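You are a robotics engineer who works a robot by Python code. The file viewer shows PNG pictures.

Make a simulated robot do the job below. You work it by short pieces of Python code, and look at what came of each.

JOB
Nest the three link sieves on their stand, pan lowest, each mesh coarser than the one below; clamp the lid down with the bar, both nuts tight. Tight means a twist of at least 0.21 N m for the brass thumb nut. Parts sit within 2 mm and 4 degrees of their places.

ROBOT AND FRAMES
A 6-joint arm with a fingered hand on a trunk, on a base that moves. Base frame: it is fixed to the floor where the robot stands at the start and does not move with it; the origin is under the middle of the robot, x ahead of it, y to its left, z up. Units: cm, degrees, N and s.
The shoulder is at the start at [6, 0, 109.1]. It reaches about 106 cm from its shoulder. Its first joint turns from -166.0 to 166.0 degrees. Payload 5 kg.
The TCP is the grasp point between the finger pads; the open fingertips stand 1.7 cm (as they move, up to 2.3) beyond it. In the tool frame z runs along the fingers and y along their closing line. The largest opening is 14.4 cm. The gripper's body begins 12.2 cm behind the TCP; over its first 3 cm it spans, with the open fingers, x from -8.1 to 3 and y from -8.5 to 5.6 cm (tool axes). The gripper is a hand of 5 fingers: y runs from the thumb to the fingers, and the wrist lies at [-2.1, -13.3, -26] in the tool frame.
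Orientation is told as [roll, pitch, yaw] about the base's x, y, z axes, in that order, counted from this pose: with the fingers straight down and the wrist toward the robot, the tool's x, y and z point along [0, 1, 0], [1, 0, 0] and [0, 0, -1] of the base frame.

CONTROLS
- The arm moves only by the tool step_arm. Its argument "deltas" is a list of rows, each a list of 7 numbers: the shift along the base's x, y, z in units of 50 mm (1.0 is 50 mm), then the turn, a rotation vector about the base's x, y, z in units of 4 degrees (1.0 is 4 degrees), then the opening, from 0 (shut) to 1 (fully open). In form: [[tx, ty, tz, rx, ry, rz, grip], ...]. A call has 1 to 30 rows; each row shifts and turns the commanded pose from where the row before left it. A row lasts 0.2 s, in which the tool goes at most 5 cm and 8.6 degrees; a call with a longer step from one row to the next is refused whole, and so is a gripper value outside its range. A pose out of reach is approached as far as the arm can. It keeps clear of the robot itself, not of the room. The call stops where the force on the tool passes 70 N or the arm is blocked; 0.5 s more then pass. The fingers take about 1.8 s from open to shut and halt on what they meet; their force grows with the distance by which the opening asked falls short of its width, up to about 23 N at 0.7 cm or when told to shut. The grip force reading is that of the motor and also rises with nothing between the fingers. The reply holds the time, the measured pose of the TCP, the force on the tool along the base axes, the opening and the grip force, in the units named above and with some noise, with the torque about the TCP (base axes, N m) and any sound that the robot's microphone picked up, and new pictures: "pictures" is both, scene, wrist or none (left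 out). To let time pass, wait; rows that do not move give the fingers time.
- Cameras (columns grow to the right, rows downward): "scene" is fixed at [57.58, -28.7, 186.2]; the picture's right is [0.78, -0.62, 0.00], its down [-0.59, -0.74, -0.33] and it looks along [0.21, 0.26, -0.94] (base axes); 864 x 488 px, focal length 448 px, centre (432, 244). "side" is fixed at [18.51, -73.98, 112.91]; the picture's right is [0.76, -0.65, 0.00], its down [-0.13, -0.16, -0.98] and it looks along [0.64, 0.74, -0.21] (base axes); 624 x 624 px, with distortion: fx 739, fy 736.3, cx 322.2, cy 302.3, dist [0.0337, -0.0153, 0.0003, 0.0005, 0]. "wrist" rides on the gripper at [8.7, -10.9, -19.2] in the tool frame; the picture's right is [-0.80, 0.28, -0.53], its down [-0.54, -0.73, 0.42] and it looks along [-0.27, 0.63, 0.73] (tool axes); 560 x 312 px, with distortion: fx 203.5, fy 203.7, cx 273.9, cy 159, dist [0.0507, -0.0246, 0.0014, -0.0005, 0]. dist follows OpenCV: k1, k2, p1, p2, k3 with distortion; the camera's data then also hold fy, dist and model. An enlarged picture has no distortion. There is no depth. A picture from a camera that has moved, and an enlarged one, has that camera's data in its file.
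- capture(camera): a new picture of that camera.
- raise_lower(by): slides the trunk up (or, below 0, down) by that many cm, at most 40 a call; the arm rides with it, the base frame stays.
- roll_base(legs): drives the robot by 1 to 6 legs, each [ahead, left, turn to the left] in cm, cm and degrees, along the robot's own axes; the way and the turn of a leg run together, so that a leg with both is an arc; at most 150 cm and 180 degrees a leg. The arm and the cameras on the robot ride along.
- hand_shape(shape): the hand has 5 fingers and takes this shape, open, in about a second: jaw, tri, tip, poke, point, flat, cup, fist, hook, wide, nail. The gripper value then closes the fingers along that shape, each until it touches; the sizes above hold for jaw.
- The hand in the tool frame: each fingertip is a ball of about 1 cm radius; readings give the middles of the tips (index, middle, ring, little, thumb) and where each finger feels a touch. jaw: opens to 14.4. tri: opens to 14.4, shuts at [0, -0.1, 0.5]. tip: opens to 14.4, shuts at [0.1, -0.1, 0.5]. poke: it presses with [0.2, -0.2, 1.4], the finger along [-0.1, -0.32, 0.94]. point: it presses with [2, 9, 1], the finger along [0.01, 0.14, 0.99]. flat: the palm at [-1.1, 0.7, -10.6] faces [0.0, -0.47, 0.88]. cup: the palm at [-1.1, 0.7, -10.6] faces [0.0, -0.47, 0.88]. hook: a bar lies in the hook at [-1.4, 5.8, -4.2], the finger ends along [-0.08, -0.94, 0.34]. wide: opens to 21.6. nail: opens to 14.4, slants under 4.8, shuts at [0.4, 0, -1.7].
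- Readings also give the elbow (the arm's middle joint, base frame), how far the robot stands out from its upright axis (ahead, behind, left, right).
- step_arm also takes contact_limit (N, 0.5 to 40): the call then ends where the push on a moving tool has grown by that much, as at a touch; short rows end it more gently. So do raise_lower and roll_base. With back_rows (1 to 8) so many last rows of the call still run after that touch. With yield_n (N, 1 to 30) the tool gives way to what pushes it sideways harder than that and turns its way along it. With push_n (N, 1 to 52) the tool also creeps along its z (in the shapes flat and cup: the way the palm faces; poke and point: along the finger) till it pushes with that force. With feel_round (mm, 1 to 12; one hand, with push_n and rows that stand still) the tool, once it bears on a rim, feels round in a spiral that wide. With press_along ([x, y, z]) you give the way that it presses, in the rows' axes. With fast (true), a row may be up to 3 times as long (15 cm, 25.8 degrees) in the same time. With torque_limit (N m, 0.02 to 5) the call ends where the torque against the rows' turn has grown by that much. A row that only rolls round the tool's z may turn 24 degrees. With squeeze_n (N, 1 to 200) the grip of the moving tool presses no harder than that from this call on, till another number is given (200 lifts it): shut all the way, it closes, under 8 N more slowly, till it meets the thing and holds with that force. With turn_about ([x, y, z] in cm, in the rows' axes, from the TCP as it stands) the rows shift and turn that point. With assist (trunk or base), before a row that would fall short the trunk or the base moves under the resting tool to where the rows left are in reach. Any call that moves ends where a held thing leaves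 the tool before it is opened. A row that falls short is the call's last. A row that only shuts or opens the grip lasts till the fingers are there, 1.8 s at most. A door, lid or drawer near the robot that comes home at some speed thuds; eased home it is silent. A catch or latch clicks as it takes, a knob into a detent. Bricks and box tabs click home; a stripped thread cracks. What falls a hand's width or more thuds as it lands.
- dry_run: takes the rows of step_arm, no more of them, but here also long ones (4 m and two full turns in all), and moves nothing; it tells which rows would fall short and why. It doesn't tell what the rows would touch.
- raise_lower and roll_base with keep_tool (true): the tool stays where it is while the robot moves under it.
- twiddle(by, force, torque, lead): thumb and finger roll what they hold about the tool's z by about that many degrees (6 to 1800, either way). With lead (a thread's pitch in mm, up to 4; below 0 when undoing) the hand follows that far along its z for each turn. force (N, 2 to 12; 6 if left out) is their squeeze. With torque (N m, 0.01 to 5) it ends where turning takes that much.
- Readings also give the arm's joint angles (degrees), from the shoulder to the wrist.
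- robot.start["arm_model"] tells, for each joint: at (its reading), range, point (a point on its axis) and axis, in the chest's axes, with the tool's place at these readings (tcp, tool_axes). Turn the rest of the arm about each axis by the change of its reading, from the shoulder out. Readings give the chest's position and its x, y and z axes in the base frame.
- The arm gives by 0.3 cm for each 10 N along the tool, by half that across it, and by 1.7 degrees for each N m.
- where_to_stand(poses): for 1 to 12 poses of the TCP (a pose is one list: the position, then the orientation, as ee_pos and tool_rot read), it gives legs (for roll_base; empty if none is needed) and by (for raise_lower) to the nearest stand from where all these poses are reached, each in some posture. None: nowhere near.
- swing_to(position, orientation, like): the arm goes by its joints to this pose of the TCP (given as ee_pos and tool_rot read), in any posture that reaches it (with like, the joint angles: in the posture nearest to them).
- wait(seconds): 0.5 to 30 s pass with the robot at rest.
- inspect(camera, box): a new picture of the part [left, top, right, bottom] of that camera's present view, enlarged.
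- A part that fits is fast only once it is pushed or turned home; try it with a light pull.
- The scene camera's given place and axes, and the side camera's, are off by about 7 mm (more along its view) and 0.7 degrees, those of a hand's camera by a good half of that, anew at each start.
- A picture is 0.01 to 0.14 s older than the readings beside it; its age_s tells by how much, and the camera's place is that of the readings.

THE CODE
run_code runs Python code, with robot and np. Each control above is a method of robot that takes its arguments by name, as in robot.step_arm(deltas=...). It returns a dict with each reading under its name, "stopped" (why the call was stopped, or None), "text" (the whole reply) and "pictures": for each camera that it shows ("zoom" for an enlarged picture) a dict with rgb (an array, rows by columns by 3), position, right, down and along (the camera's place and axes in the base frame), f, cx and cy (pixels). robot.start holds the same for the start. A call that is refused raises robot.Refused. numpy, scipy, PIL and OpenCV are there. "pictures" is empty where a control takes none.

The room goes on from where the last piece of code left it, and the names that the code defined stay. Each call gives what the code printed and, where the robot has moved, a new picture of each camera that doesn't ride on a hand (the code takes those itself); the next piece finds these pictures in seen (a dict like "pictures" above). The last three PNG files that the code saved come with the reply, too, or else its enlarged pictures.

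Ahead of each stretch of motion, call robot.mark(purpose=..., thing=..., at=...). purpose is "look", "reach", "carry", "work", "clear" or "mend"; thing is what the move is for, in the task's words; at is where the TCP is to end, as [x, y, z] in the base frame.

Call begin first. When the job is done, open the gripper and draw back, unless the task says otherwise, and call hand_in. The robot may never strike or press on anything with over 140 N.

Request:
begin()

```text
The code runs in /workdir/runs/start0.
time_s: 0.0
ee_pos: [39.0, -23.46, 110.41]
tool_rot: [0.0, -0.1, 0.0]
wrist_force: [-0.2, 0.1, 0.5]
ft_torque: [0.02, -0.03, 0.02]
gripper_width: 14.36
grip_force: 0.1
shape: jaw
fingertips: [[0.92, 8.07, 0.43], [-1.5, 8.18, 0.62], [-3.91, 8.27, 0.06], [-6.11, 8.02, -2.61], [-0.02, -8.3, 0.3]]
joint angles: [52.4, -19.8, 0.0, 125.4, 17.8, 64.9, -85.7]
elbow: [1.05, 6.48, 143.7]
trunk travel left (down, up): [-50.0, 9.0]
robot x, y, heading: [-0.16, -0.06, -0.1]
stands out: [49.8, 31.9, 31.9, 32.3]
chest position: [-0.07, 0.06, 109.11]
chest axes: [[1.0, 0.0, -0.0001], [0.0, 1.0, 0.0], [0.0001, 0.0, 1.0]]
at 0 s; pictures: scene, side
```

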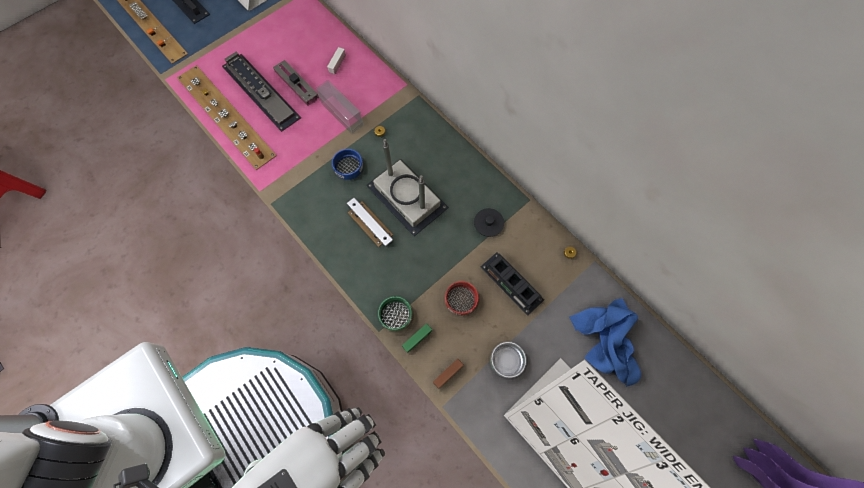

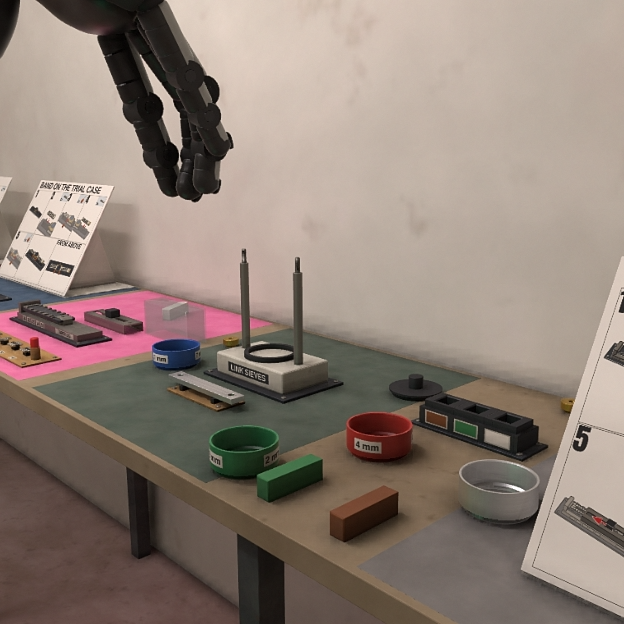

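```python
import numpy as np, cv2
from PIL import Image
print(robot.start.keys())
print({k:v for k,v in robot.start.items() if k not in('pictures','text')})
for k,p in robot.start['pictures'].items():
    print(k,{a:(b if a!='rgb' else b.shape) for a,b in p.items()})
def save(p,name):
    Image.fromarray(p['rgb']).save(name)
Z={}
for name,cam,box in [('a','scene',[325,115,465,255]),('b','side',[140,230,360,420]),('c','side',[330,350,600,560])]:
    r=robot.inspect(camera=cam,box=box)
    p=r['pictures']['zoom']; Z[name]=p
    print(name,{a:(b if a!='rgb' else b.shape) for a,b in p.items()})
    save(p,name+'.png')
```

```text
dict_keys(['stopped', 'text', 'time_s', 'ee_pos', 'tool_rot', 'wrist_force', 'ft_torque', 'gripper_width', 'grip_force', 'shape', 'fingertips', 'joint angles', 'elbow', 'trunk travel left (down, up)', 'robot x, y, heading', 'stands out', 'chest position', 'chest axes', 'pictures', 'arm_model'])
{'stopped': None, 'time_s': 0.0, 'ee_pos': [39.0, -23.46, 110.41], 'tool_rot': [0.0, -0.1, 0.0], 'wrist_force': [-0.2, 0.1, 0.5], 'ft_torque': [0.02, -0.03, 0.02], 'gripper_width': 14.36, 'grip_force': 0.1, 'shape': 'jaw', 'fingertips': [[0.92, 8.07, 0.43], [-1.5, 8.18, 0.62], [-3.91, 8.27, 0.06], [-6.11, 8.02, -2.61], [-0.02, -8.3, 0.3]], 'joint angles': [52.4, -19.8, 0.0, 125.4, 17.8, 64.9, -85.7], 'elbow': [1.05, 6.48, 143.7], 'trunk travel left (down, up)': [-50.0, 9.0], 'robot x, y, heading': [-0.16, -0.06, -0.1], 'stands out': [49.8, 31.9, 31.9, 32.3], 'chest position': [-0.07, 0.06, 109.11], 'chest axes': [[1.0, 0.0, -0.0001], [0.0, 1.0, 0.0], [0.0001, 0.0, 1.0]], 'arm_model': {'at': [52.43, -19.76, 0.0, 125.38, 17.79, 64.87, -85.71], 'range': [[-164.0, 164.0], [-84.0, 118.0], [0.0, 0.0], [2.0, 147.0], [-164.0, 164.0], [-164.0, 164.0], [-172.0, 172.0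]], 'point': [[5.99, 0.0, -17.14], [5.99, 0.0, 0.02], [3.8, 2.85, 10.01], [0.94, 6.56, 34.64], [9.29, -4.3, 34.87], [25.68, -25.59, 27.36], [29.89, -25.59, 21.77]], 'axis': [[0.0001, 0.0, -1.0], [0.7926, 0.6098, 0.0001], [0.0, 0.0, 0.0], [0.7926, 0.6098, 0.0001], [0.5873, -0.7633, -0.2693], [0.9907, 0.0645, 0.1202], [0.6018, -0.0001, -0.7987]], 'slides': [False, False, False, False, False, False, False], 'tcp': [39.01, -23.46, 1.34], 'tool_axes': [[0.0002, 1.0, 0.0], [1.0, -0.0002, -0.0001], [-0.0001, 0.0, -1.0]]}}
scene {'position': array([ 57.58, -28.7 , 186.2 ]), 'right': array([ 0.7829, -0.6221,  0.    ]), 'down': array([-0.587 , -0.7387, -0.3314]), 'along': array([ 0.2062,  0.2594, -0.9435]), 'f': 447.5, 'cx': 432.0, 'cy': 244.0, 'age_s': 0.086, 'rgb': (488, 864, 3)}
wrist {'position': array([ 28.15, -14.72, 129.51]), 'right': array([ 0.2851, -0.7968,  0.5328]), 'down': array([-0.7263, -0.5423, -0.4223]), 'along': array([ 0.6255, -0.2665, -0.7333]), 'f': 203.5, 'cx': 273.9, 'cy': 159.0, 'fy': 203.7, 'dist': array([ 0.0507, -0.0246,  0.0014, -0.0005,  0.    ]), 'model': 'radial', 'age_s': 0.024, 'rgb': (312, 560, 3)}
side {'position': array([ 18.51, -73.98, 112.91]), 'right': array([ 0.7601, -0.6499,  0.    ]), 'down': array([-0.1336, -0.1562, -0.9787]), 'along': array([ 0.636 ,  0.7438, -0.2055]), 'f': 739.0, 'cx': 322.2, 'cy': 302.3, 'fy': 736.3, 'dist': array([ 0.0337, -0.0153,  0.0003,  0.0005,  0.    ]), 'model': 'radial', 'age_s': 0.056, 'rgb': (624, 624, 3)}
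a {'position': array([ 57.58, -28.7 , 186.2 ]), 'right': array([ 0.7829, -0.6221,  0.    ]), 'down': array([-0.587 , -0.7387, -0.3314]), 'along': array([ 0.2062,  0.2594, -0.9435]), 'f': 1559.9, 'cx': 561.0, 'cy': 449.7, 'age_s': 0.086, 'rgb': (488, 864, 3)}
b {'position': array([ 18.51, -73.98, 112.91]), 'right': array([ 0.7601, -0.6499,  0.    ]), 'down': array([-0.1336, -0.1562, -0.9787]), 'along': array([ 0.636 ,  0.7438, -0.2055]), 'f': 2099.1, 'cx': 516.6, 'cy': 247.3, 'age_s': 0.056, 'rgb': (624, 624, 3)}
c {'position': array([ 18.51, -73.98, 112.91]), 'right': array([ 0.7601, -0.6499,  0.    ]), 'down': array([-0.1336, -0.1562, -0.9787]), 'along': array([ 0.636 ,  0.7438, -0.2055]), 'f': 1716.6, 'cx': -18.0, 'cy': -42.5, 'age_s': 0.056, 'rgb': (624, 624, 3)}
at 0 s; pictures: a.png, b.png, c.png
```

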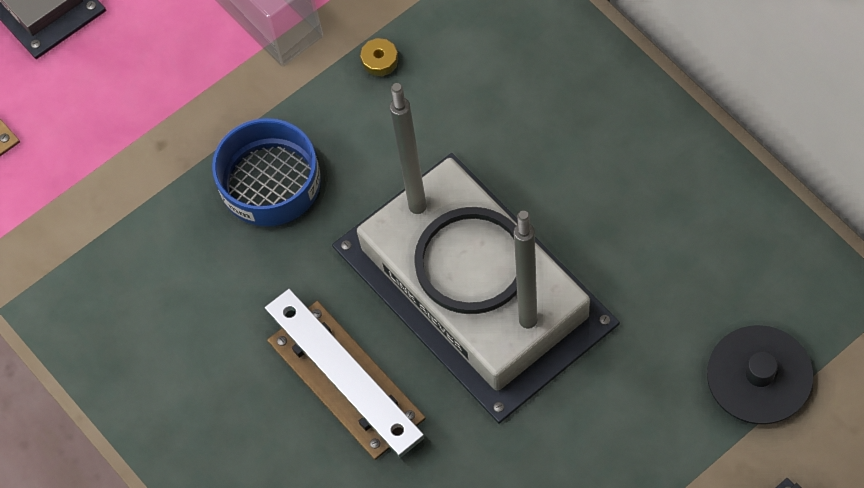

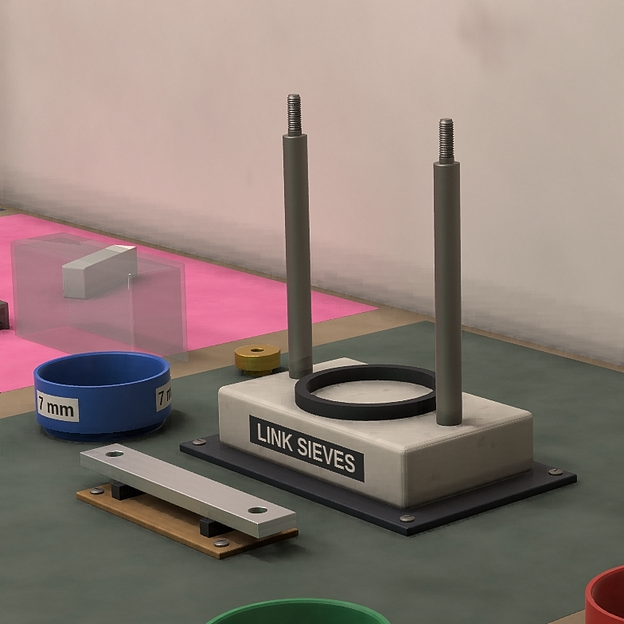

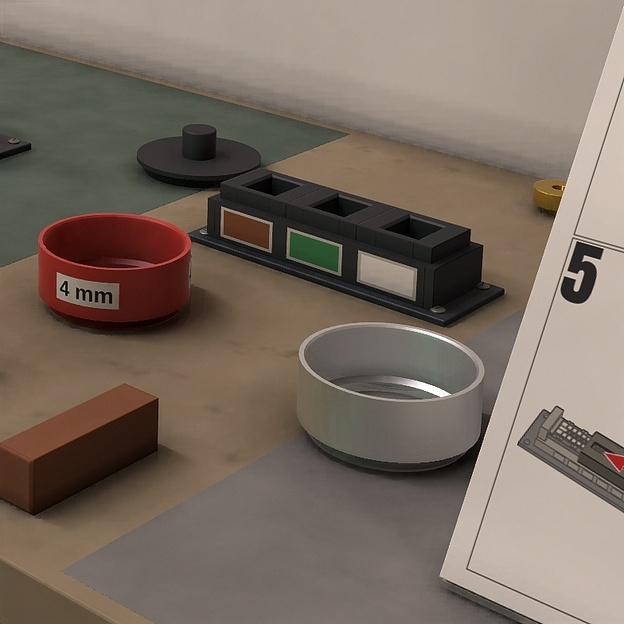

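```python
for name,cam,box in [('d','scene',[365,250,545,400]),('e','side',[190,400,330,510]),('f','scene',[455,185,595,285])]:
    r=robot.inspect(camera=cam,box=box)
    p=r['pictures']['zoom']; Z[name]=p
    print(name,{a:(b if a!='rgb' else b.shape) for a,b in p.items()})
    save(p,name+'.png')
```

```text
d {'position': array([ 57.58, -28.7 , 186.2 ]), 'right': array([ 0.7829, -0.6221,  0.    ]), 'down': array([-0.587 , -0.7387, -0.3314]), 'along': array([ 0.2062,  0.2594, -0.9435]), 'f': 1455.9, 'cx': 357.2, 'cy': -19.5, 'age_s': 0.086, 'rgb': (488, 864, 3)}
e {'position': array([ 18.51, -73.98, 112.91]), 'right': array([ 0.7601, -0.6499,  0.    ]), 'down': array([-0.1336, -0.1562, -0.9787]), 'along': array([ 0.636 ,  0.7438, -0.2055]), 'f': 3299.1, 'cx': 589.0, 'cy': -370.6, 'age_s': 0.056, 'rgb': (624, 624, 3)}
f {'position': array([ 57.58, -28.7 , 186.2 ]), 'right': array([ 0.7829, -0.6221,  0.    ]), 'down': array([-0.587 , -0.7387, -0.3314]), 'along': array([ 0.2062,  0.2594, -0.9435]), 'f': 2183.9, 'cx': -21.8, 'cy': 287.9, 'age_s': 0.086, 'rgb': (488, 864, 3)}
at 0 s; pictures: d.png, e.png, f.png
```

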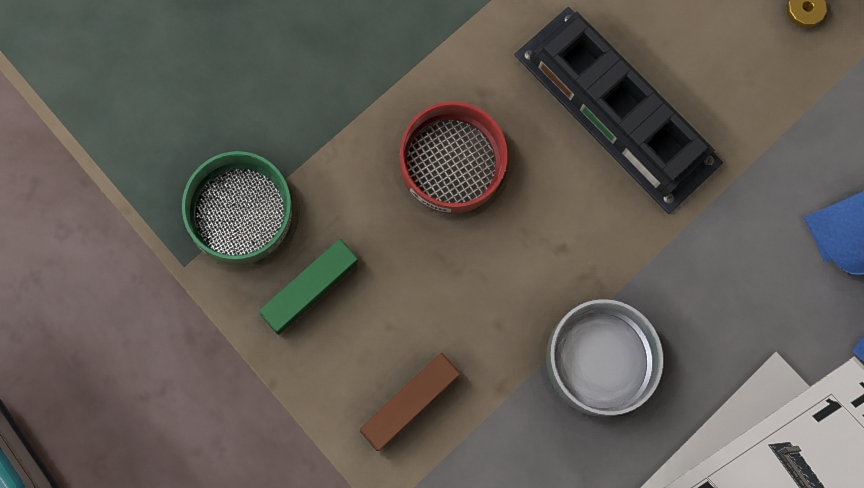

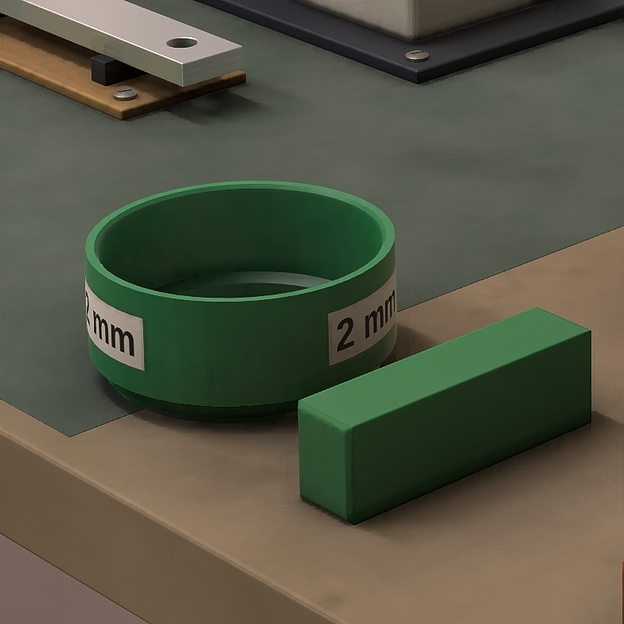

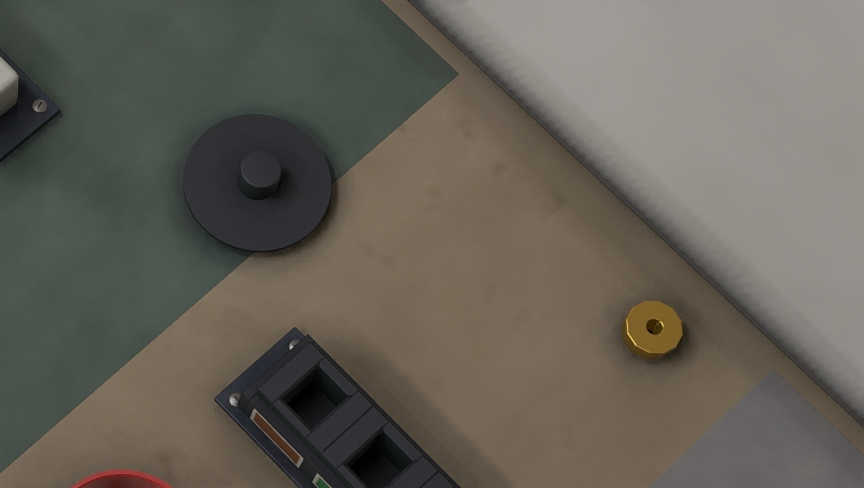

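```python
r=robot.capture(camera='wrist'); p=r['pictures']['wrist']; Z['w0']=p
Image.fromarray(p['rgb']).resize((1120,624),Image.LANCZOS).save('w0.png')
```

```text
at 0 s; pictures: w0.png
```

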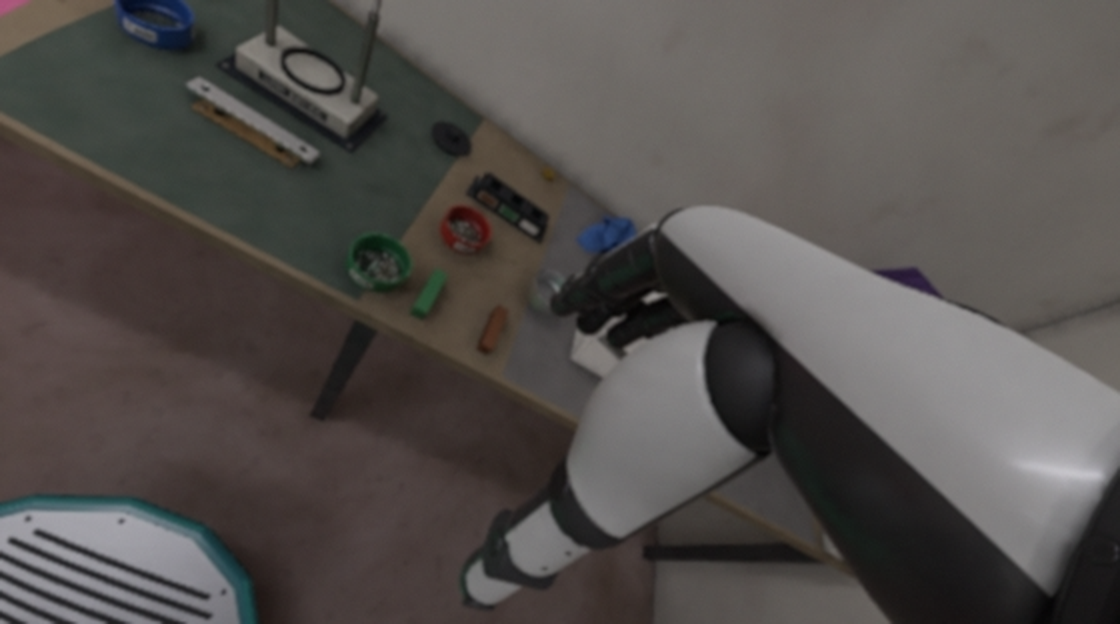

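```python
def ray(p,u,v):
    f=p['f']; fy=p.get('fy',f)
    if 'dist' in p and p['dist'] is not None:
        K=np.array([[f,0,p['cx']],[0,fy,p['cy']],[0,0,1.]])
        x,y=cv2.undistortPoints(np.array([[[u,v]]],float),K,np.array(p['dist'],float))[0,0]
    else:
        x,y=(u-p['cx'])/f,(v-p['cy'])/fy
    d=np.array(p['right'])*x+np.array(p['down'])*y+np.array(p['along'])
    return np.array(p['position'],float),d/np.linalg.norm(d)
def proj(p,X):
    X=np.atleast_2d(np.array(X,float))-np.array(p['position'])
    c=np.stack([X@p['right'],X@p['down'],X@p['along']],1)
    x=c[:,0]/c[:,2]; y=c[:,1]/c[:,2]
    if 'dist' in p and p['dist'] is not None:
        k1,k2,p1,p2,k3=p['dist']; r2=x*x+y*y; g=1+k1*r2+k2*r2**2+k3*r2**3
        x,y=x*g+2*p1*x*y+p2*(r2+2*x*x), y*g+p1*(r2+2*y*y)+2*p2*x*y
    return np.stack([p['f']*x+p['cx'],p.get('fy',p['f'])*y+p['cy']],1)
def tri(*obs):
    A=np.zeros((3,3));b=np.zeros(3);R=[]
    for p,u,v in obs:
        o,d=ray(p,u,v);M=np.eye(3)-np.outer(d,d);A+=M;b+=M@o;R.append((o,M))
    X=np.linalg.solve(A,b)
    return X,[round(float(np.linalg.norm(M@(X-o))),2) for o,M in R]
def onz(p,u,v,z):
    o,d=ray(p,u,v);return o+d*(z-o[2])/d[2]
np.set_printoptions(precision=2,suppress=True,linewidth=150)
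a,b,c,d,e,f=[Z[k] for k in 'abcdef']
P={'postL':[(a,397,87),(b,293.5,96)],'postR':[(a,523.5,215),(b,446,120)],
's1':[(a,345,245),(b,199,441)],'s2':[(a,499,407),(b,407,517)],'s3':[(a,605,319),(b,556,471)],
'barL':[(a,289,312),(b,116,453)],'barR':[(a,397,430),(b,257,509)],'nut1':[(a,378.5,54),(b,257,350)],
'blue':[(a,265,163),(b,102,369)],'ring':[(a,469,257),(b,369,384)],'lidknob':[(f,260.5,170),(c,199,129)],
'nut2':[(f,654,326),(c,556,186)],'red':[(d,454,155),(c,114.5,240)],'pan':[(d,606,357),(c,391,361)],'green':[(d,237,205),(e,240,241)],
'matcorner':[(f,459,73),(c,350,133)],'matcorner2':[(d,186,267),(e,70,436)]}
for k,o in P.items(): print(k,*tri(*o))
```

```text
postL [84.4  22.28 97.16] [0.07, 0.07]
postR [85.12  9.65 97.16] [0.1, 0.1]
s1 [78.8  24.49 77.78] [0.19, 0.19]
s2 [79.87  6.53 77.75] [0.14, 0.14]
s3 [90.53  7.18 77.78] [0.13, 0.13]
barL [72.   21.91 79.08] [0.23, 0.23]
barR [72.69  9.31 79.06] [0.17, 0.17]
nut1 [90.61 36.18 78.76] [0.12, 0.12]
blue [77.48 32.68 80.53] [0.1, 0.1]
ring [84.57 15.98 81.87] [0.15, 0.15]
lidknob [96.59 -3.65 79.92] [0.11, 0.11]
nut2 [107.17 -22.59  78.79] [0.0, 0.0]
red [ 77.87 -14.87  80.51] [0.12, 0.12]
pan [ 77.01 -32.7   80.42] [0.13, 0.13]
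green [63.14 -7.83 80.3 ] [0.15, 0.15]
matcorner [109.78  -5.46  77.36] [0.1, 0.1]
matcorner2 [57.55 -8.5  76.92] [0.14, 0.14]
at 0 s; pictures: none, as the robot has not moved
```

```python
def zoom(name,cam,box,sv=True):
    r=robot.inspect(camera=cam,box=box)
    p=r['pictures']['zoom']; Z[name]=p
    if sv: save(p,name+'.png')
    return p
zoom('g','scene',[190,370,400,488]); zoom('h','side',[60,0,280,220]); zoom('i','scene',[480,330,760,488])
S0=robot.start['pictures']['scene'];D0=robot.start['pictures']['side'];w0=Z['w0']
print('wall/floor',[onz(w0,u/2,v/2,0) for u,v in [(655,510),(655,620)]])
print('table back',[onz(S0,u,v,77.2) for u,v in [(420,88),(535,199),(600,259),(800,445)]])
print('table front',[onz(S0,u,v,77.2) for u,v in [(160,76),(270,205),(445,412),(505,487)]])
print('card corner',tri((S0,504,415),(D0,522,573)))
```

```text
wall/floor [array([  87.45, -133.54,    0.  ]), array([  53.05, -138.88,    0.  ])]
table back [array([108.9 ,  41.55,  77.2 ]), array([110.92,  -5.89,  77.2 ]), array([112.44, -28.58,  77.2 ]), array([116.09, -86.97,  77.2 ])]
table front [array([51.02, 93.04, 77.2 ]), array([54.47, 36.73, 77.2 ]), array([ 58.45, -32.37,  77.2 ]), array([ 59.05, -52.3 ,  77.2 ])]
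card corner (array([ 68.66, -41.34,  77.15]), [0.14, 0.14])
at 0 s; pictures: g.png, h.png, i.png
```

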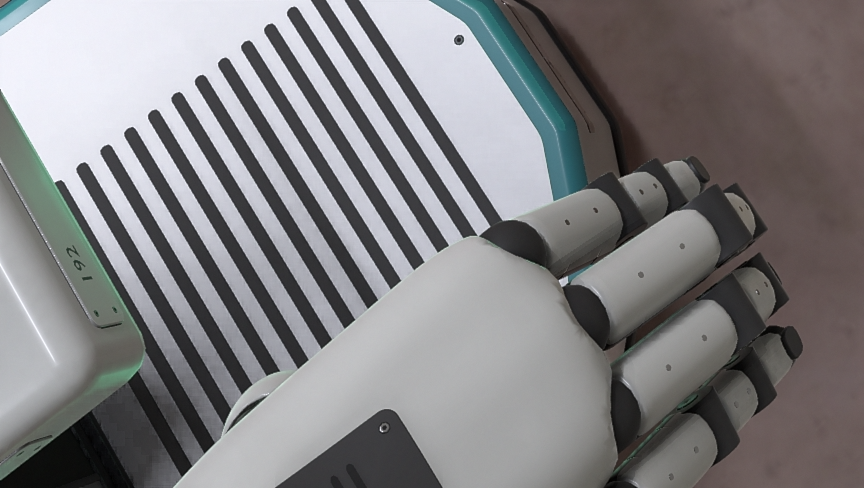

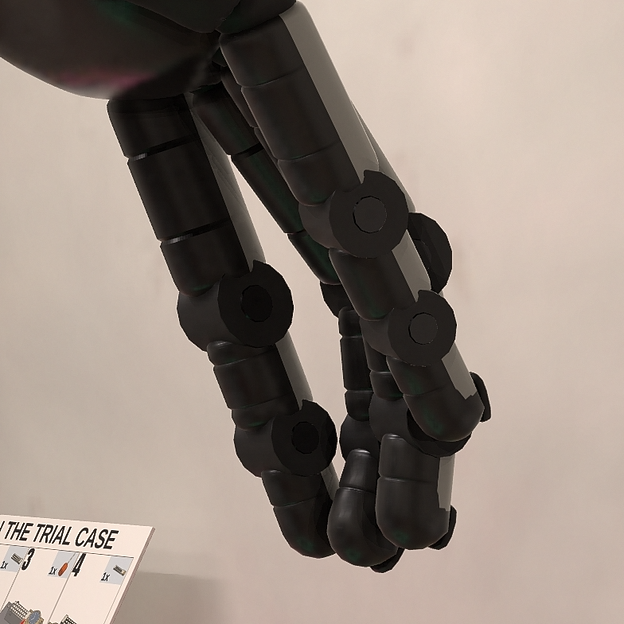

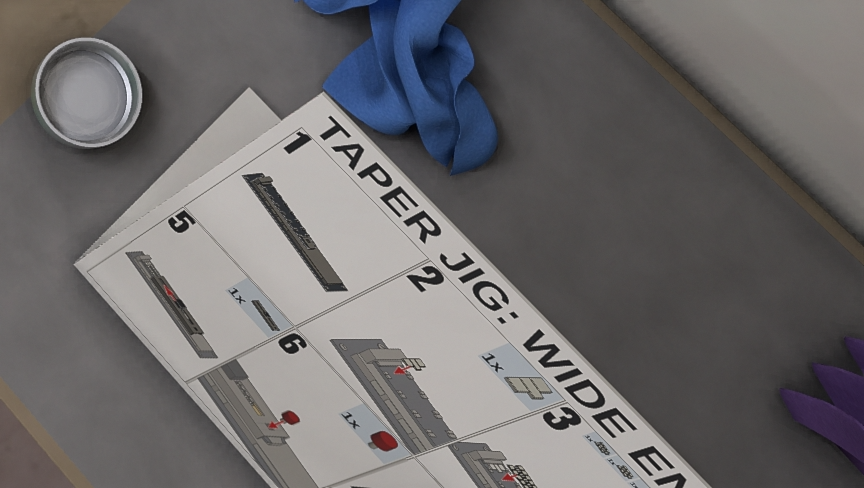

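```python
def zat(name,cam,X,mag=6,sv=True):
    p0=robot.start['pictures'][cam]
    u,v=proj(p0,X)[0]
    H,W=p0['rgb'].shape[:2]
    w,h=W/mag/2,H/mag/2
    u=min(max(u,w),W-w); v=min(max(v,h),H-h)
    return zoom(name,cam,[int(round(u-w)),int(round(v-h)),int(round(u+w)),int(round(v+h))],sv)
zat('s_stand','scene',[84.6,16,86],4.6)
zat('d_posts','side',[84.7,16,95])
zat('d_ring','side',[84.6,16,81],5)
for k in ['s_stand','d_posts','d_ring']: print(k,Z[k]['f'],Z[k]['cx'],Z[k]['cy'])
```

```text
s_stand 2056.7 556.1 533.5
d_posts 4421.2 630.0 523.7
d_ring 3677.1 574.1 46.5
at 0 s; pictures: s_stand.png, d_posts.png, d_ring.png
```

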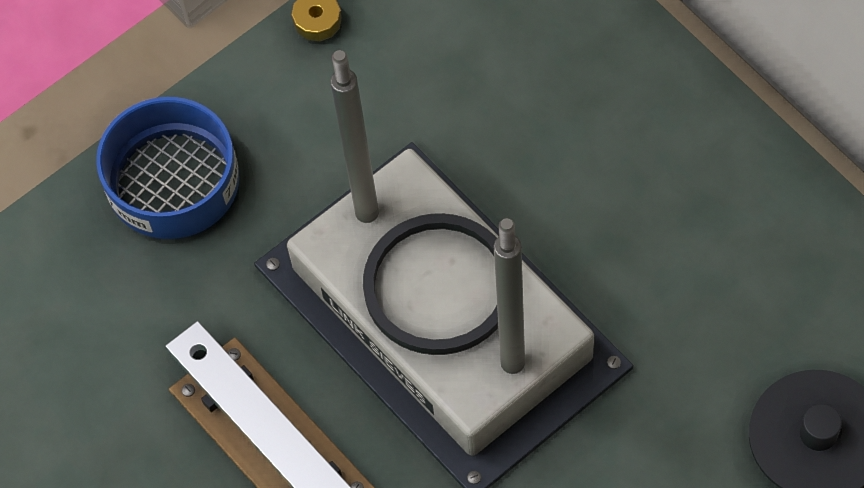

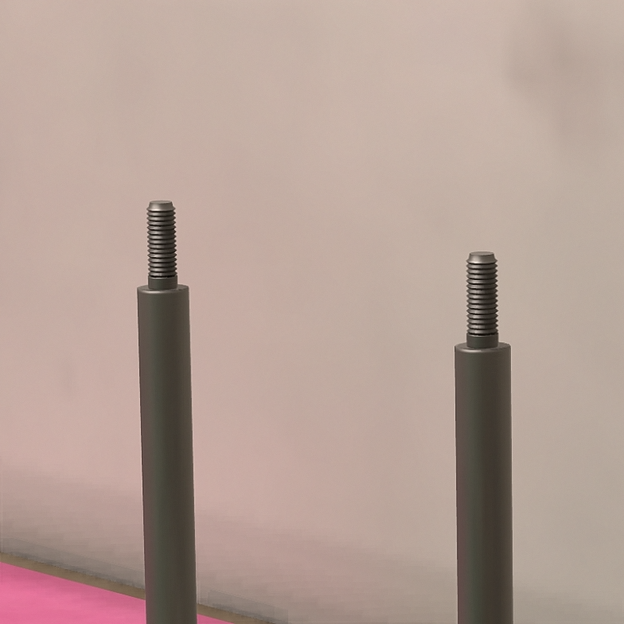

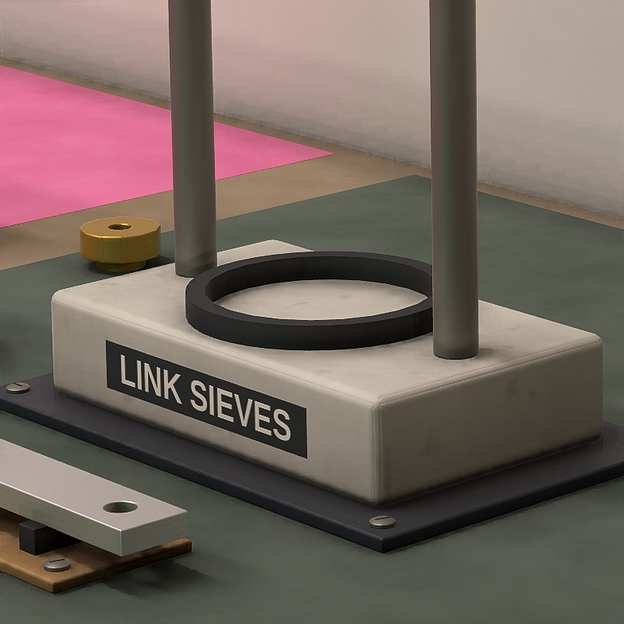

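```python
zat('d_nut1','side',[90.6,36.2,79]); zat('d_lid','side',[96.6,-3.6,78]); zat('d_pan','side',[77,-32.7,79])
for k in ['d_nut1','d_lid','d_pan']: print(k,Z[k]['f'],Z[k]['cx'],Z[k]['cy'])
```

```text
d_nut1 4421.2 862.9 103.6
d_lid 4424.7 -236.9 -202.2
d_pan 4438.7 -733.1 -808.6
at 0 s; pictures: d_nut1.png, d_lid.png, d_pan.png
```

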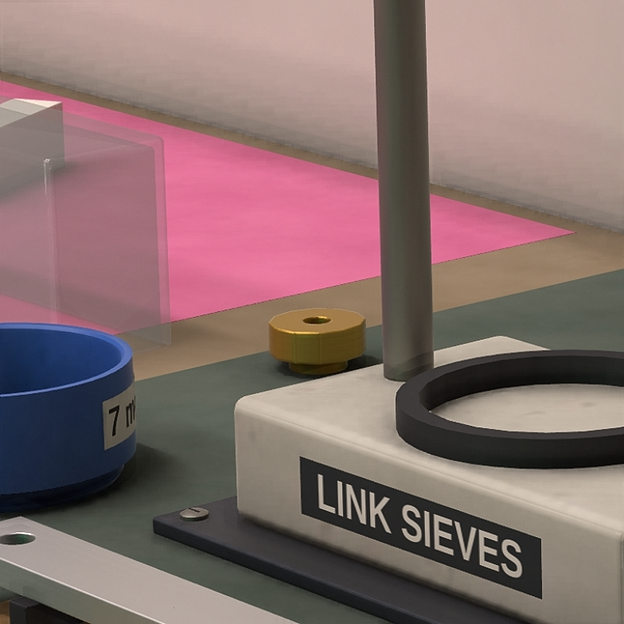

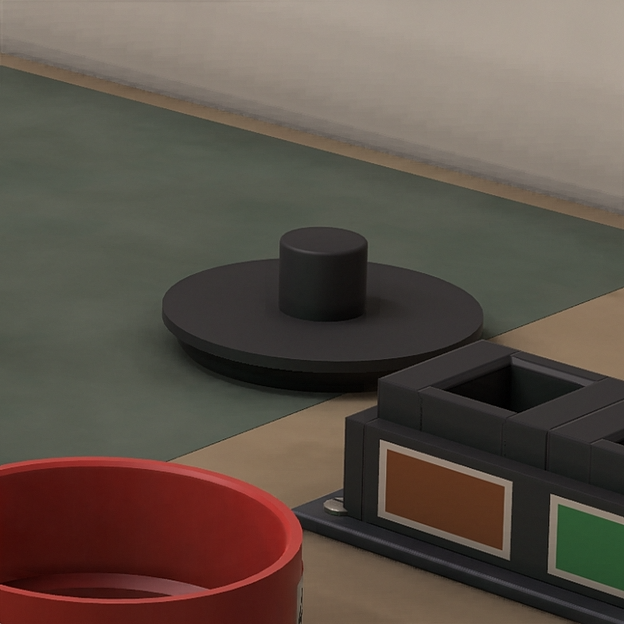

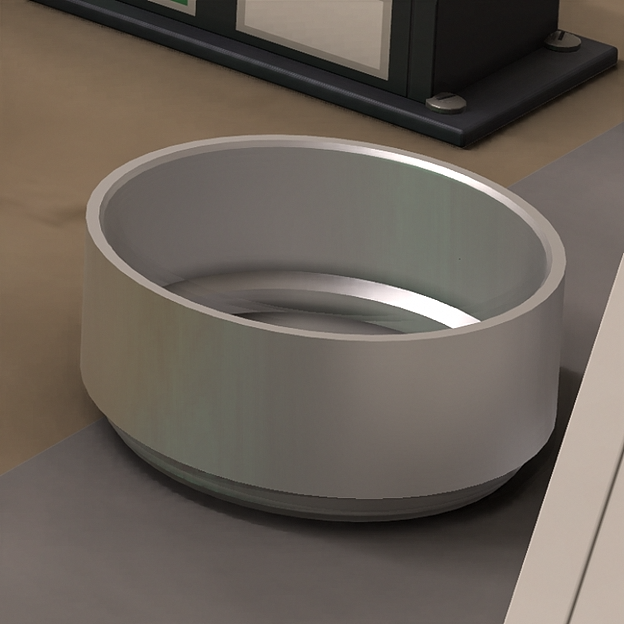

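```python
zat('d_bar','side',[72.3,15.6,79]); zat('s_bar','scene',[72.3,15.6,79]); zat('s_pan','scene',[77,-32.7,79])
for k in ['d_bar','s_bar','s_pan']: print(k,Z[k]['f'],Z[k]['cx'],Z[k]['cy'])
```

```text
d_bar 4421.2 1023.8 -178.0
s_bar 2685.1 804.0 379.0
s_pan 2685.1 -24.0 -455.0
at 0 s; pictures: d_bar.png, s_bar.png, s_pan.png
```

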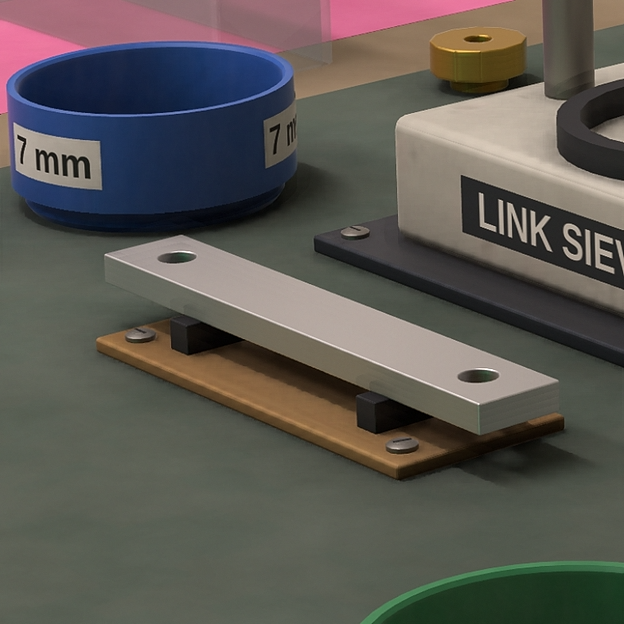

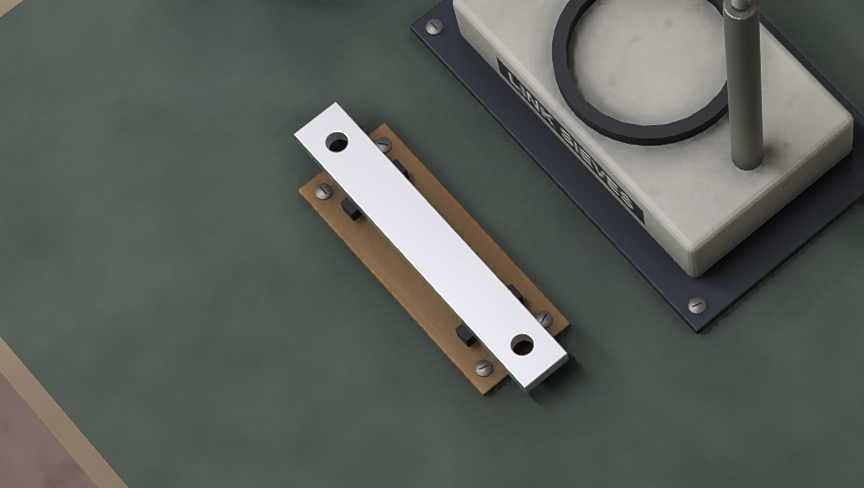

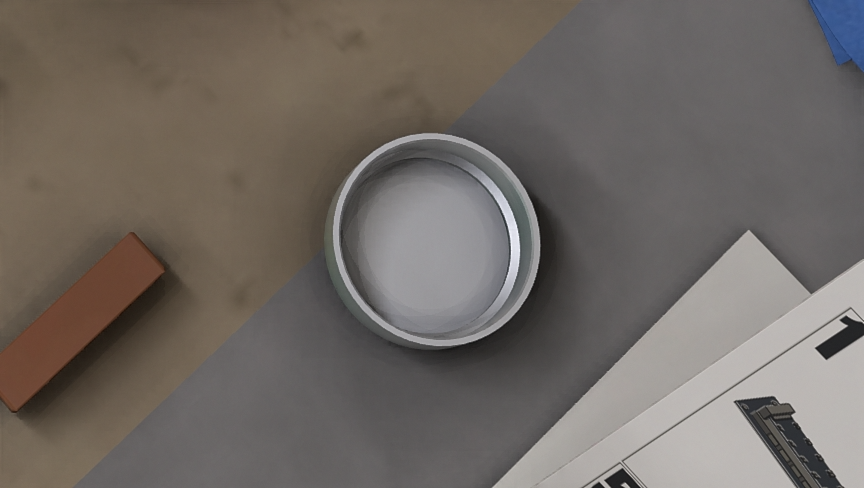

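```python
from scipy.spatial.transform import Rotation as Rot
from scipy.optimize import least_squares
R0=np.array([[0,1,0],[1,0,0],[0,0,-1.]]).T
def Rof(rpy): return Rot.from_euler('xyz',rpy,degrees=True).as_matrix()@R0
def rpyof(R): return Rot.from_matrix(R@R0.T).as_euler('xyz',degrees=True)
st=robot.start
def tips_world(r): return np.array(r['ee_pos'])+np.array(r['fingertips'])@Rof(r['tool_rot']).T
T=tips_world(st); print(T)
def draw(p,pts=None,circles=None,name='o.png',scale=1,lines=None):
    im=cv2.resize(p['rgb'],None,fx=scale,fy=scale,interpolation=cv2.INTER_CUBIC).copy()
    def px(X): return ((proj(p,X)+0.5)*scale-0.5)
    for X in (pts if pts is not None else []):
        u,v=px(X)[0]; cv2.circle(im,(int(u*16),int(v*16)),2*16,(255,0,0),-1,cv2.LINE_AA,4)
    for C in (circles or []):
        q=px(C); 
        for u,v in q: cv2.circle(im,(int(u*16),int(v*16)),10,(255,255,0),-1,cv2.LINE_AA,4)
    for L in (lines or []):
        q=(px(L)*16).astype(np.int32); cv2.polylines(im,[q],False,(0,255,255),1,cv2.LINE_AA,4)
    Image.fromarray(im).save(name)
def circ(c,r,n=60,ax=None):
    t=np.linspace(0,2*np.pi,n,endpoint=False)
    if ax is None: e1,e2=np.array([1.,0,0]),np.array([0,1.,0])
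    else:
        ax=np.array(ax,float);ax/=np.linalg.norm(ax);e1=np.cross(ax,[0,1,0.] if abs(ax[1])<0.9 else [1,0,0.]);e1/=np.linalg.norm(e1);e2=np.cross(ax,e1)
    return np.array(c)+r*(np.outer(np.cos(t),e1)+np.outer(np.sin(t),e2))
for k in 'gh':
    p=Z[k]; draw(p,T,[circ(t,0.95,40,t-p['position']) for t in T],'o_'+k+'.png')
AM=st['arm_model']
def fk(q,full=False):
    R=np.eye(3);t=np.zeros(3);pts=[]
    for i in range(7):
        a=np.array(AM['axis'][i]);pp=np.array(AM['point'][i]);pts.append(R@pp+t)
        if np.linalg.norm(a)<0.5: continue
        Ri=Rot.from_rotvec(a/np.linalg.norm(a)*np.radians(q[i]-AM['at'][i])).as_matrix()
        t=t+R@(pp-Ri@pp);R=R@Ri
    out=(R@np.array(AM['tcp'])+t,R@np.array(AM['tool_axes']).T)
    return out+(np.array(pts),) if full else out
idx=[0,1,3,4,5,6]
LO=np.array(AM['range'])[idx,0];HI=np.array(AM['range'])[idx,1]
def ik(pos,R,q0,base=(0,0,0),zc=109.11):
    Rb=Rot.from_euler('z',base[2],degrees=True).as_matrix()
    pl=Rb.T@(np.array(pos,float)-np.array([base[0],base[1],zc]));Rl=Rb.T@R
    def res(x):
        q=np.zeros(7);q[idx]=x;p_,R_=fk(q)
        return np.r_[p_-pl,30*Rot.from_matrix(R_@Rl.T).as_rotvec()]
    s=least_squares(res,np.clip(np.array(q0)[idx],LO+.01,HI-.01),bounds=(LO,HI))
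    q=np.zeros(7);q[idx]=s.x
    return q,np.linalg.norm(s.fun)
q0=np.array(AM['at'])
def Rg(yaw,roll=0,pitch=0): return Rof([roll,pitch,yaw])
poses={'pan':([77,-32.7,80],Rg(5,-10)),'stand':([84.6,16,84],Rg(33,-10)),'standhi':([84.6,16,103],Rg(33,-10)),'green':([63.1,-7.8,80],Rg(10,-5)),'red':([77.9,-14.9,80],Rg(10)),'blue':([77.5,32.7,80],Rg(20)),
'lid':([96.6,-3.6,80],Rg(0)),'bar':([72.3,15.6,79],Rg(3)),'barhi':([84.7,16,100],Rg(3)),'nut1':([90.6,36.2,78],Rg(10)),'postL':([84.4,22.3,100],Rg(10)),'postR':([85.1,9.6,100],Rg(-10)),'nut2':([107.2,-22.6,78],Rg(-60))}
for base in [(10,0,0),(14,5,0),(21,0,0)]:
    print(base)
    for k,(p_,R_) in poses.items():
        q,er=ik(p_,R_,q0,base); print('  ',k,q.round(0),round(er,2))
```

```text
[[ 47.07 -22.54 109.99]
 [ 47.18 -24.96 109.8 ]
 [ 47.27 -27.37 110.36]
 [ 47.02 -29.57 113.03]
 [ 30.7  -23.48 110.1 ]]
(10, 0, 0)
   pan [  34.   41.    0.   96.   59.   20. -105.] 0.0
   stand [-11.  37.   0.  96.  28.  13. -58.] 0.0
   standhi [-11.  23.   0.  88.   1.  37. -42.] 0.0
   green [  16.   18.    0.  137.  127.   18. -161.] 0.0
   red [  21.   36.    0.  105.   66.   22. -102.] 0.0
   blue [ -28.   40.    0.   98.  142.   -8. -131.] 0.0
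   lid [  5.  56.   0.  69.   3.  22. -18.] 0.0
   bar [-16.  29.   0. 120.  60. -11. -43.] 0.0
   barhi [-13.  24.   0.  90. -21.  34.  11.] 0.0
   nut1 [ -27.   61.    0.   62.  161.  -28. -135.] 0.0
   postL [-18.  27.   0.  87. -18.  35.   6.] 0.0
   postR [-10.  24.   0.  92. -33.  37.  27.] 0.0
   nut2 [  9.  88.   0.  12. 163. -62. -98.] 5.22
(14, 5, 0)
   pan [  40.   41.    0.   97.   59.   24. -112.] 0.0
   stand [ -6.  31.   0. 106.  54.  12. -87.] 0.0
   standhi [ -6.  16.   0.  98.   8.  34. -51.] 0.0
   green [  27.   16.    0.  140.  112.   23. -158.] 0.0
   red [  28.   34.    0.  108.   67.   27. -111.] 0.0
   blue [-25.  33.   0. 110.  87.  -3. -82.] 0.0
   lid [ 10.  50.   0.  78.  17.  18. -33.] 0.0
   bar [-11.  24.   0. 129.  30. -13. -16.] 0.0
   barhi [ -9.  17.   0. 101. -16.  29.   5.] 0.0
   nut1 [ -25.   52.    0.   79.  150.  -18. -130.] 0.0
   postL [-14.  19.   0.  99. -13.  30.   1.] 0.0
   postR [ -5.  17.   0. 102. -28.  32.  22.] 0.0
   nut2 [  12.   87.    0.   13.  164.  -63. -102.] 2.94
(21, 0, 0)
   pan [  41.   31.    0.  114.   80.   23. -135.] 0.0
   stand [ -13.   24.    0.  118.   87.    5. -111.] 0.0
   standhi [-13.   7.   0. 110.   2.  30. -38.] 0.0
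   green [  24.   11.    0.  147.  108.   21. -151.] 3.38
   red [  27.   25.    0.  124.   86.   24. -129.] 0.0
   blue [-34.  29.   0. 117.  75. -10. -59.] 0.0
   lid [  6.  40.   0.  97.  29.   8. -38.] 0.0
   bar [-22.  19.   0. 138.  46. -20. -20.] 0.0
   barhi [-16.   9.   0. 112. -27.  28.  22.] 0.0
   nut1 [ -32.   47.    0.   89.  130.  -19. -104.] 0.0
   postL [-22.  11.   0. 109. -24.  29.  18.] 0.0
   postR [-12.   7.   0. 113. -38.  32.  37.] 0.0
   nut2 [ 10.  68.   0.  49. 154. -53. -91.] 0.0
at 0 s; pictures: o_g.png, o_h.png
```

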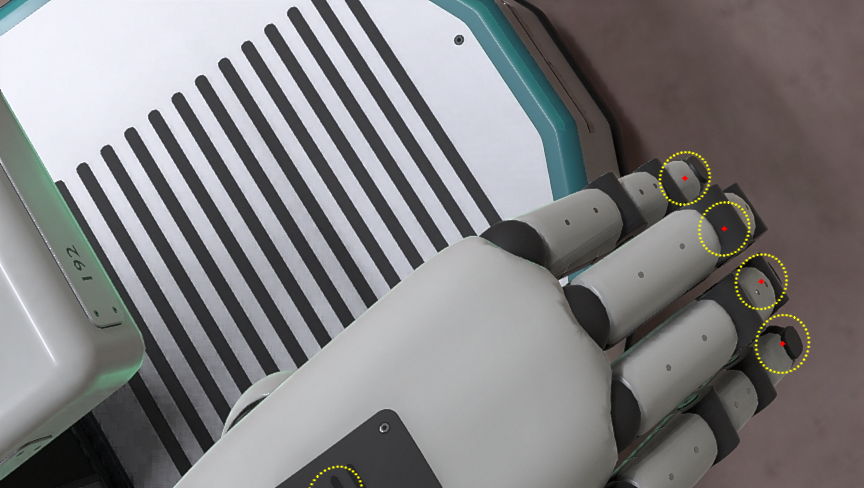

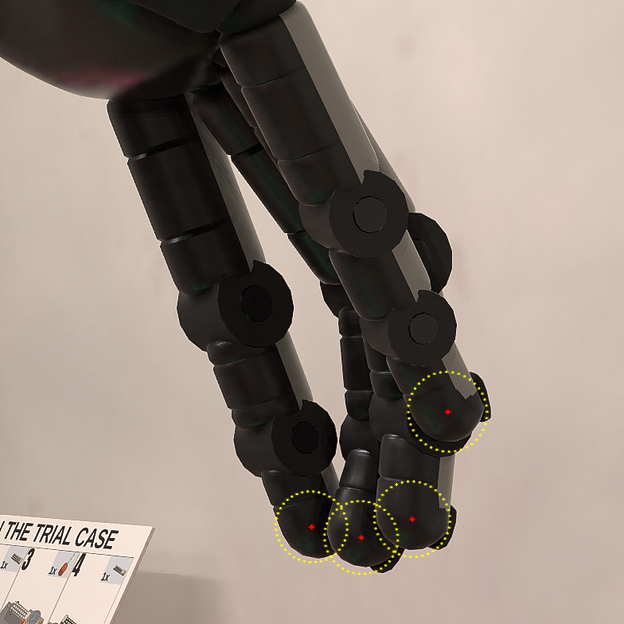

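```python
for base,zc in [((14,0,0),95),((14,0,0),85),((18,0,0),90),((20,0,0),80),((22,4,0),90),((22,10,0),90)]:
    print(base,zc)
    for k,(p_,R_) in poses.items():
        q,er=ik(p_,R_,[0,20,0,100,0,40,-30],base,zc); print('  ',k,q.round(0),round(er,2))
print(robot.where_to_stand(poses=[list(map(float,list(p_)+list(rpyof(R_)))) for k,(p_,R_) in poses.items() if k!='standhi'])['text'])
```

```text
(14, 0, 0) 95
   pan [ 36.  23.   0. 101.  32.  31. -84.] 0.0
   stand [-12.  20.   0. 100.   7.  27. -42.] 0.0
   standhi [-12.  13.   0.  81.  -8.  56. -42.] 0.0
   green [ 18.  -9.   0. 141.  41.  21. -76.] 0.0
   red [ 23.  17.   0. 110.  37.  32. -77.] 0.0
   blue [-30.  22.   0. 103. -24.  22.  19.] 0.0
   lid [  5.  38.   0.  78.  -1.  32. -18.] 0.0
   bar [-18.   7.   0. 125. -42.  17.  45.] 0.0
   barhi [-14.  13.   0.  85. -23.  52.   2.] 0.0
   nut1 [-29.  44.   0.  72. -31.  36.  25.] 0.0
   postL [-19.  16.   0.  82. -22.  53.  -1.] 0.0
   postR [-11.  12.   0.  87. -31.  55.  14.] 0.0
   nut2 [  9.  78.   0.  12. -52.  77.  36.] 2.42
(14, 0, 0) 85
   pan [ 36.  17.   0.  95.  18.  43. -74.] 0.0
   stand [-12.  15.   0.  92.  -2.  41. -41.] 0.0
   standhi [-12.  16.   0.  64. -15.  73. -46.] 0.0
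   green [ 18. -18.   0. 133.  15.  37. -57.] 0.0
   red [ 23.  10.   0. 104.  21.  44. -65.] 0.0
   blue [-30.  16.   0.  97. -21.  36.   8.] 0.0
   lid [  5.  34.   0.  71.  -7.  45. -20.] 0.0
   bar [-18.  -2.   0. 119. -28.  32.  21.] 0.0
   barhi [-14.  15.   0.  70. -27.  70.  -6.] 0.0
   nut1 [-29.  39.   0.  65. -30.  49.  15.] 0.0
   postL [-19.  17.   0.  66. -26.  70.  -9.] 0.0
   postR [-11.  13.   0.  72. -34.  71.   4.] 0.0
   nut2 [  9.  71.   0.  12. -53.  83.  30.] 3.64
(18, 0, 0) 90
   pan [ 39.  15.   0. 105.  28.  36. -83.] 0.0
   stand [-13.  11.   0. 104.   2.  31. -39.] 0.0
   standhi [-13.   7.   0.  82. -11.  62. -42.] 0.0
   green [ 21. -21.   0. 143.  25.  32. -66.] 0.0
   red [ 25.   8.   0. 114.  30.  38. -74.] 0.0
   blue [-32.  13.   0. 107. -25.  28.  19.] 0.0
   lid [  6.  29.   0.  85.  -2.  34. -19.] 0.0
   bar [-20.  -4.   0. 129. -35.  25.  35.] 0.0
   barhi [-15.   7.   0.  87. -26.  59.   0.] 0.0
   nut1 [-31.  35.   0.  79. -33.  39.  26.] 0.0
   postL [-21.  10.   0.  83. -24.  59.  -2.] 0.0
   postR [-12.   6.   0.  88. -33.  61.  11.] 0.0
   nut2 [  9.  73.   0.  12. -54.  85.  30.] 0.11
(20, 0, 0) 80
   pan [ 40.   8.   0. 100.  16.  50. -78.] 0.0
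   stand [-13.   4.   0.  98.  -5.  46. -39.] 0.0
   standhi [-13.   8.   0.  67. -18.  79. -46.] 0.0
   green [ 23. -31.   0. 135.   9.  51. -60.] 0.0
   red [ 26.  -1.   0. 109.  17.  52. -67.] 0.0
   blue [-33.   6.   0. 102. -24.  43.  11.] 0.0
   lid [  6.  22.   0.  81.  -7.  47. -21.] 0.0
   bar [-21. -13.   0. 123. -29.  42.  19.] 0.0
   barhi [-16.   6.   0.  73. -30.  76.  -7.] 0.0
   nut1 [-32.  28.   0.  75. -32.  51.  18.] 0.0
   postL [-21.   9.   0.  70. -29.  76.  -9.] 0.0
   postR [-12.   5.   0.  75. -36.  78.   2.] 0.0
   nut2 [  9.  66.   0.  12. -56.  93.  23.] 0.5
(22, 4, 0) 90
   pan [ 45.  15.   0. 106.  30.  40. -93.] 0.0
   stand [ -9.   4.   0. 113.   8.  31. -47.] 0.0
   standhi [ -9.  -1.   0.  91.  -8.  61. -47.] 0.0
   green [ 32. -25.   0. 146.  29.  39. -83.] 0.0
   red [ 32.   5.   0. 117.  32.  42. -84.] 0.0
   blue [-30.   5.   0. 118. -23.  25.  18.] 0.0
   lid [ 10.  24.   0.  93.   5.  32. -28.] 0.0
   bar [-16. -12.   0. 137. -29.  23.  26.] 0.0
   barhi [-12.  -1.   0.  96. -22.  57.  -3.] 0.0
   nut1 [-29.  26.   0.  92. -33.  33.  29.] 0.0
   postL [-18.   1.   0.  93. -21.  57.  -5.] 0.0
   postR [ -8.  -2.   0.  97. -29.  59.   7.] 0.0
   nut2 [ 13.  56.   0.  44. -50.  68.  40.] 0.0
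(22, 10, 0) 90
   pan [ 49.  21.   0.  96.  28.  46. -96.] 0.0
   stand [ -1.   3.   0. 114.  16.  33. -62.] 0.0
   standhi [ -1.  -1.   0.  92.  -3.  63. -57.] 0.0
   green [ 42. -18.   0. 140.  33.  44. -97.] 0.0
   red [ 38.  10.   0. 111.  31.  47. -90.] 0.0
   blue [-23.   1.   0. 122. -11.  23.   2.] 0.0
   lid [ 16.  26.   0.  90.  10.  35. -39.] 0.0
   bar [ -5. -14.   0. 139.  -9.  21.   0.] 0.0
   barhi [ -4.  -2.   0.  97. -16.  56. -13.] 0.0
   nut1 [-24.  22.   0.  98. -27.  29.  22.] 0.0
   postL [-10.  -1.   0.  96. -15.  56. -15.] 0.0
   postR [  0.  -2.   0.  97. -23.  57.  -2.] 0.0
   nut2 [ 17.  61.   0.  34. -47.  70.  32.] 0.0
legs: [[30.0, 7.5, 0.0], [0.0, 0.0, 60.0]]
by: -20.0
at 0 s; pictures: scene, side
```

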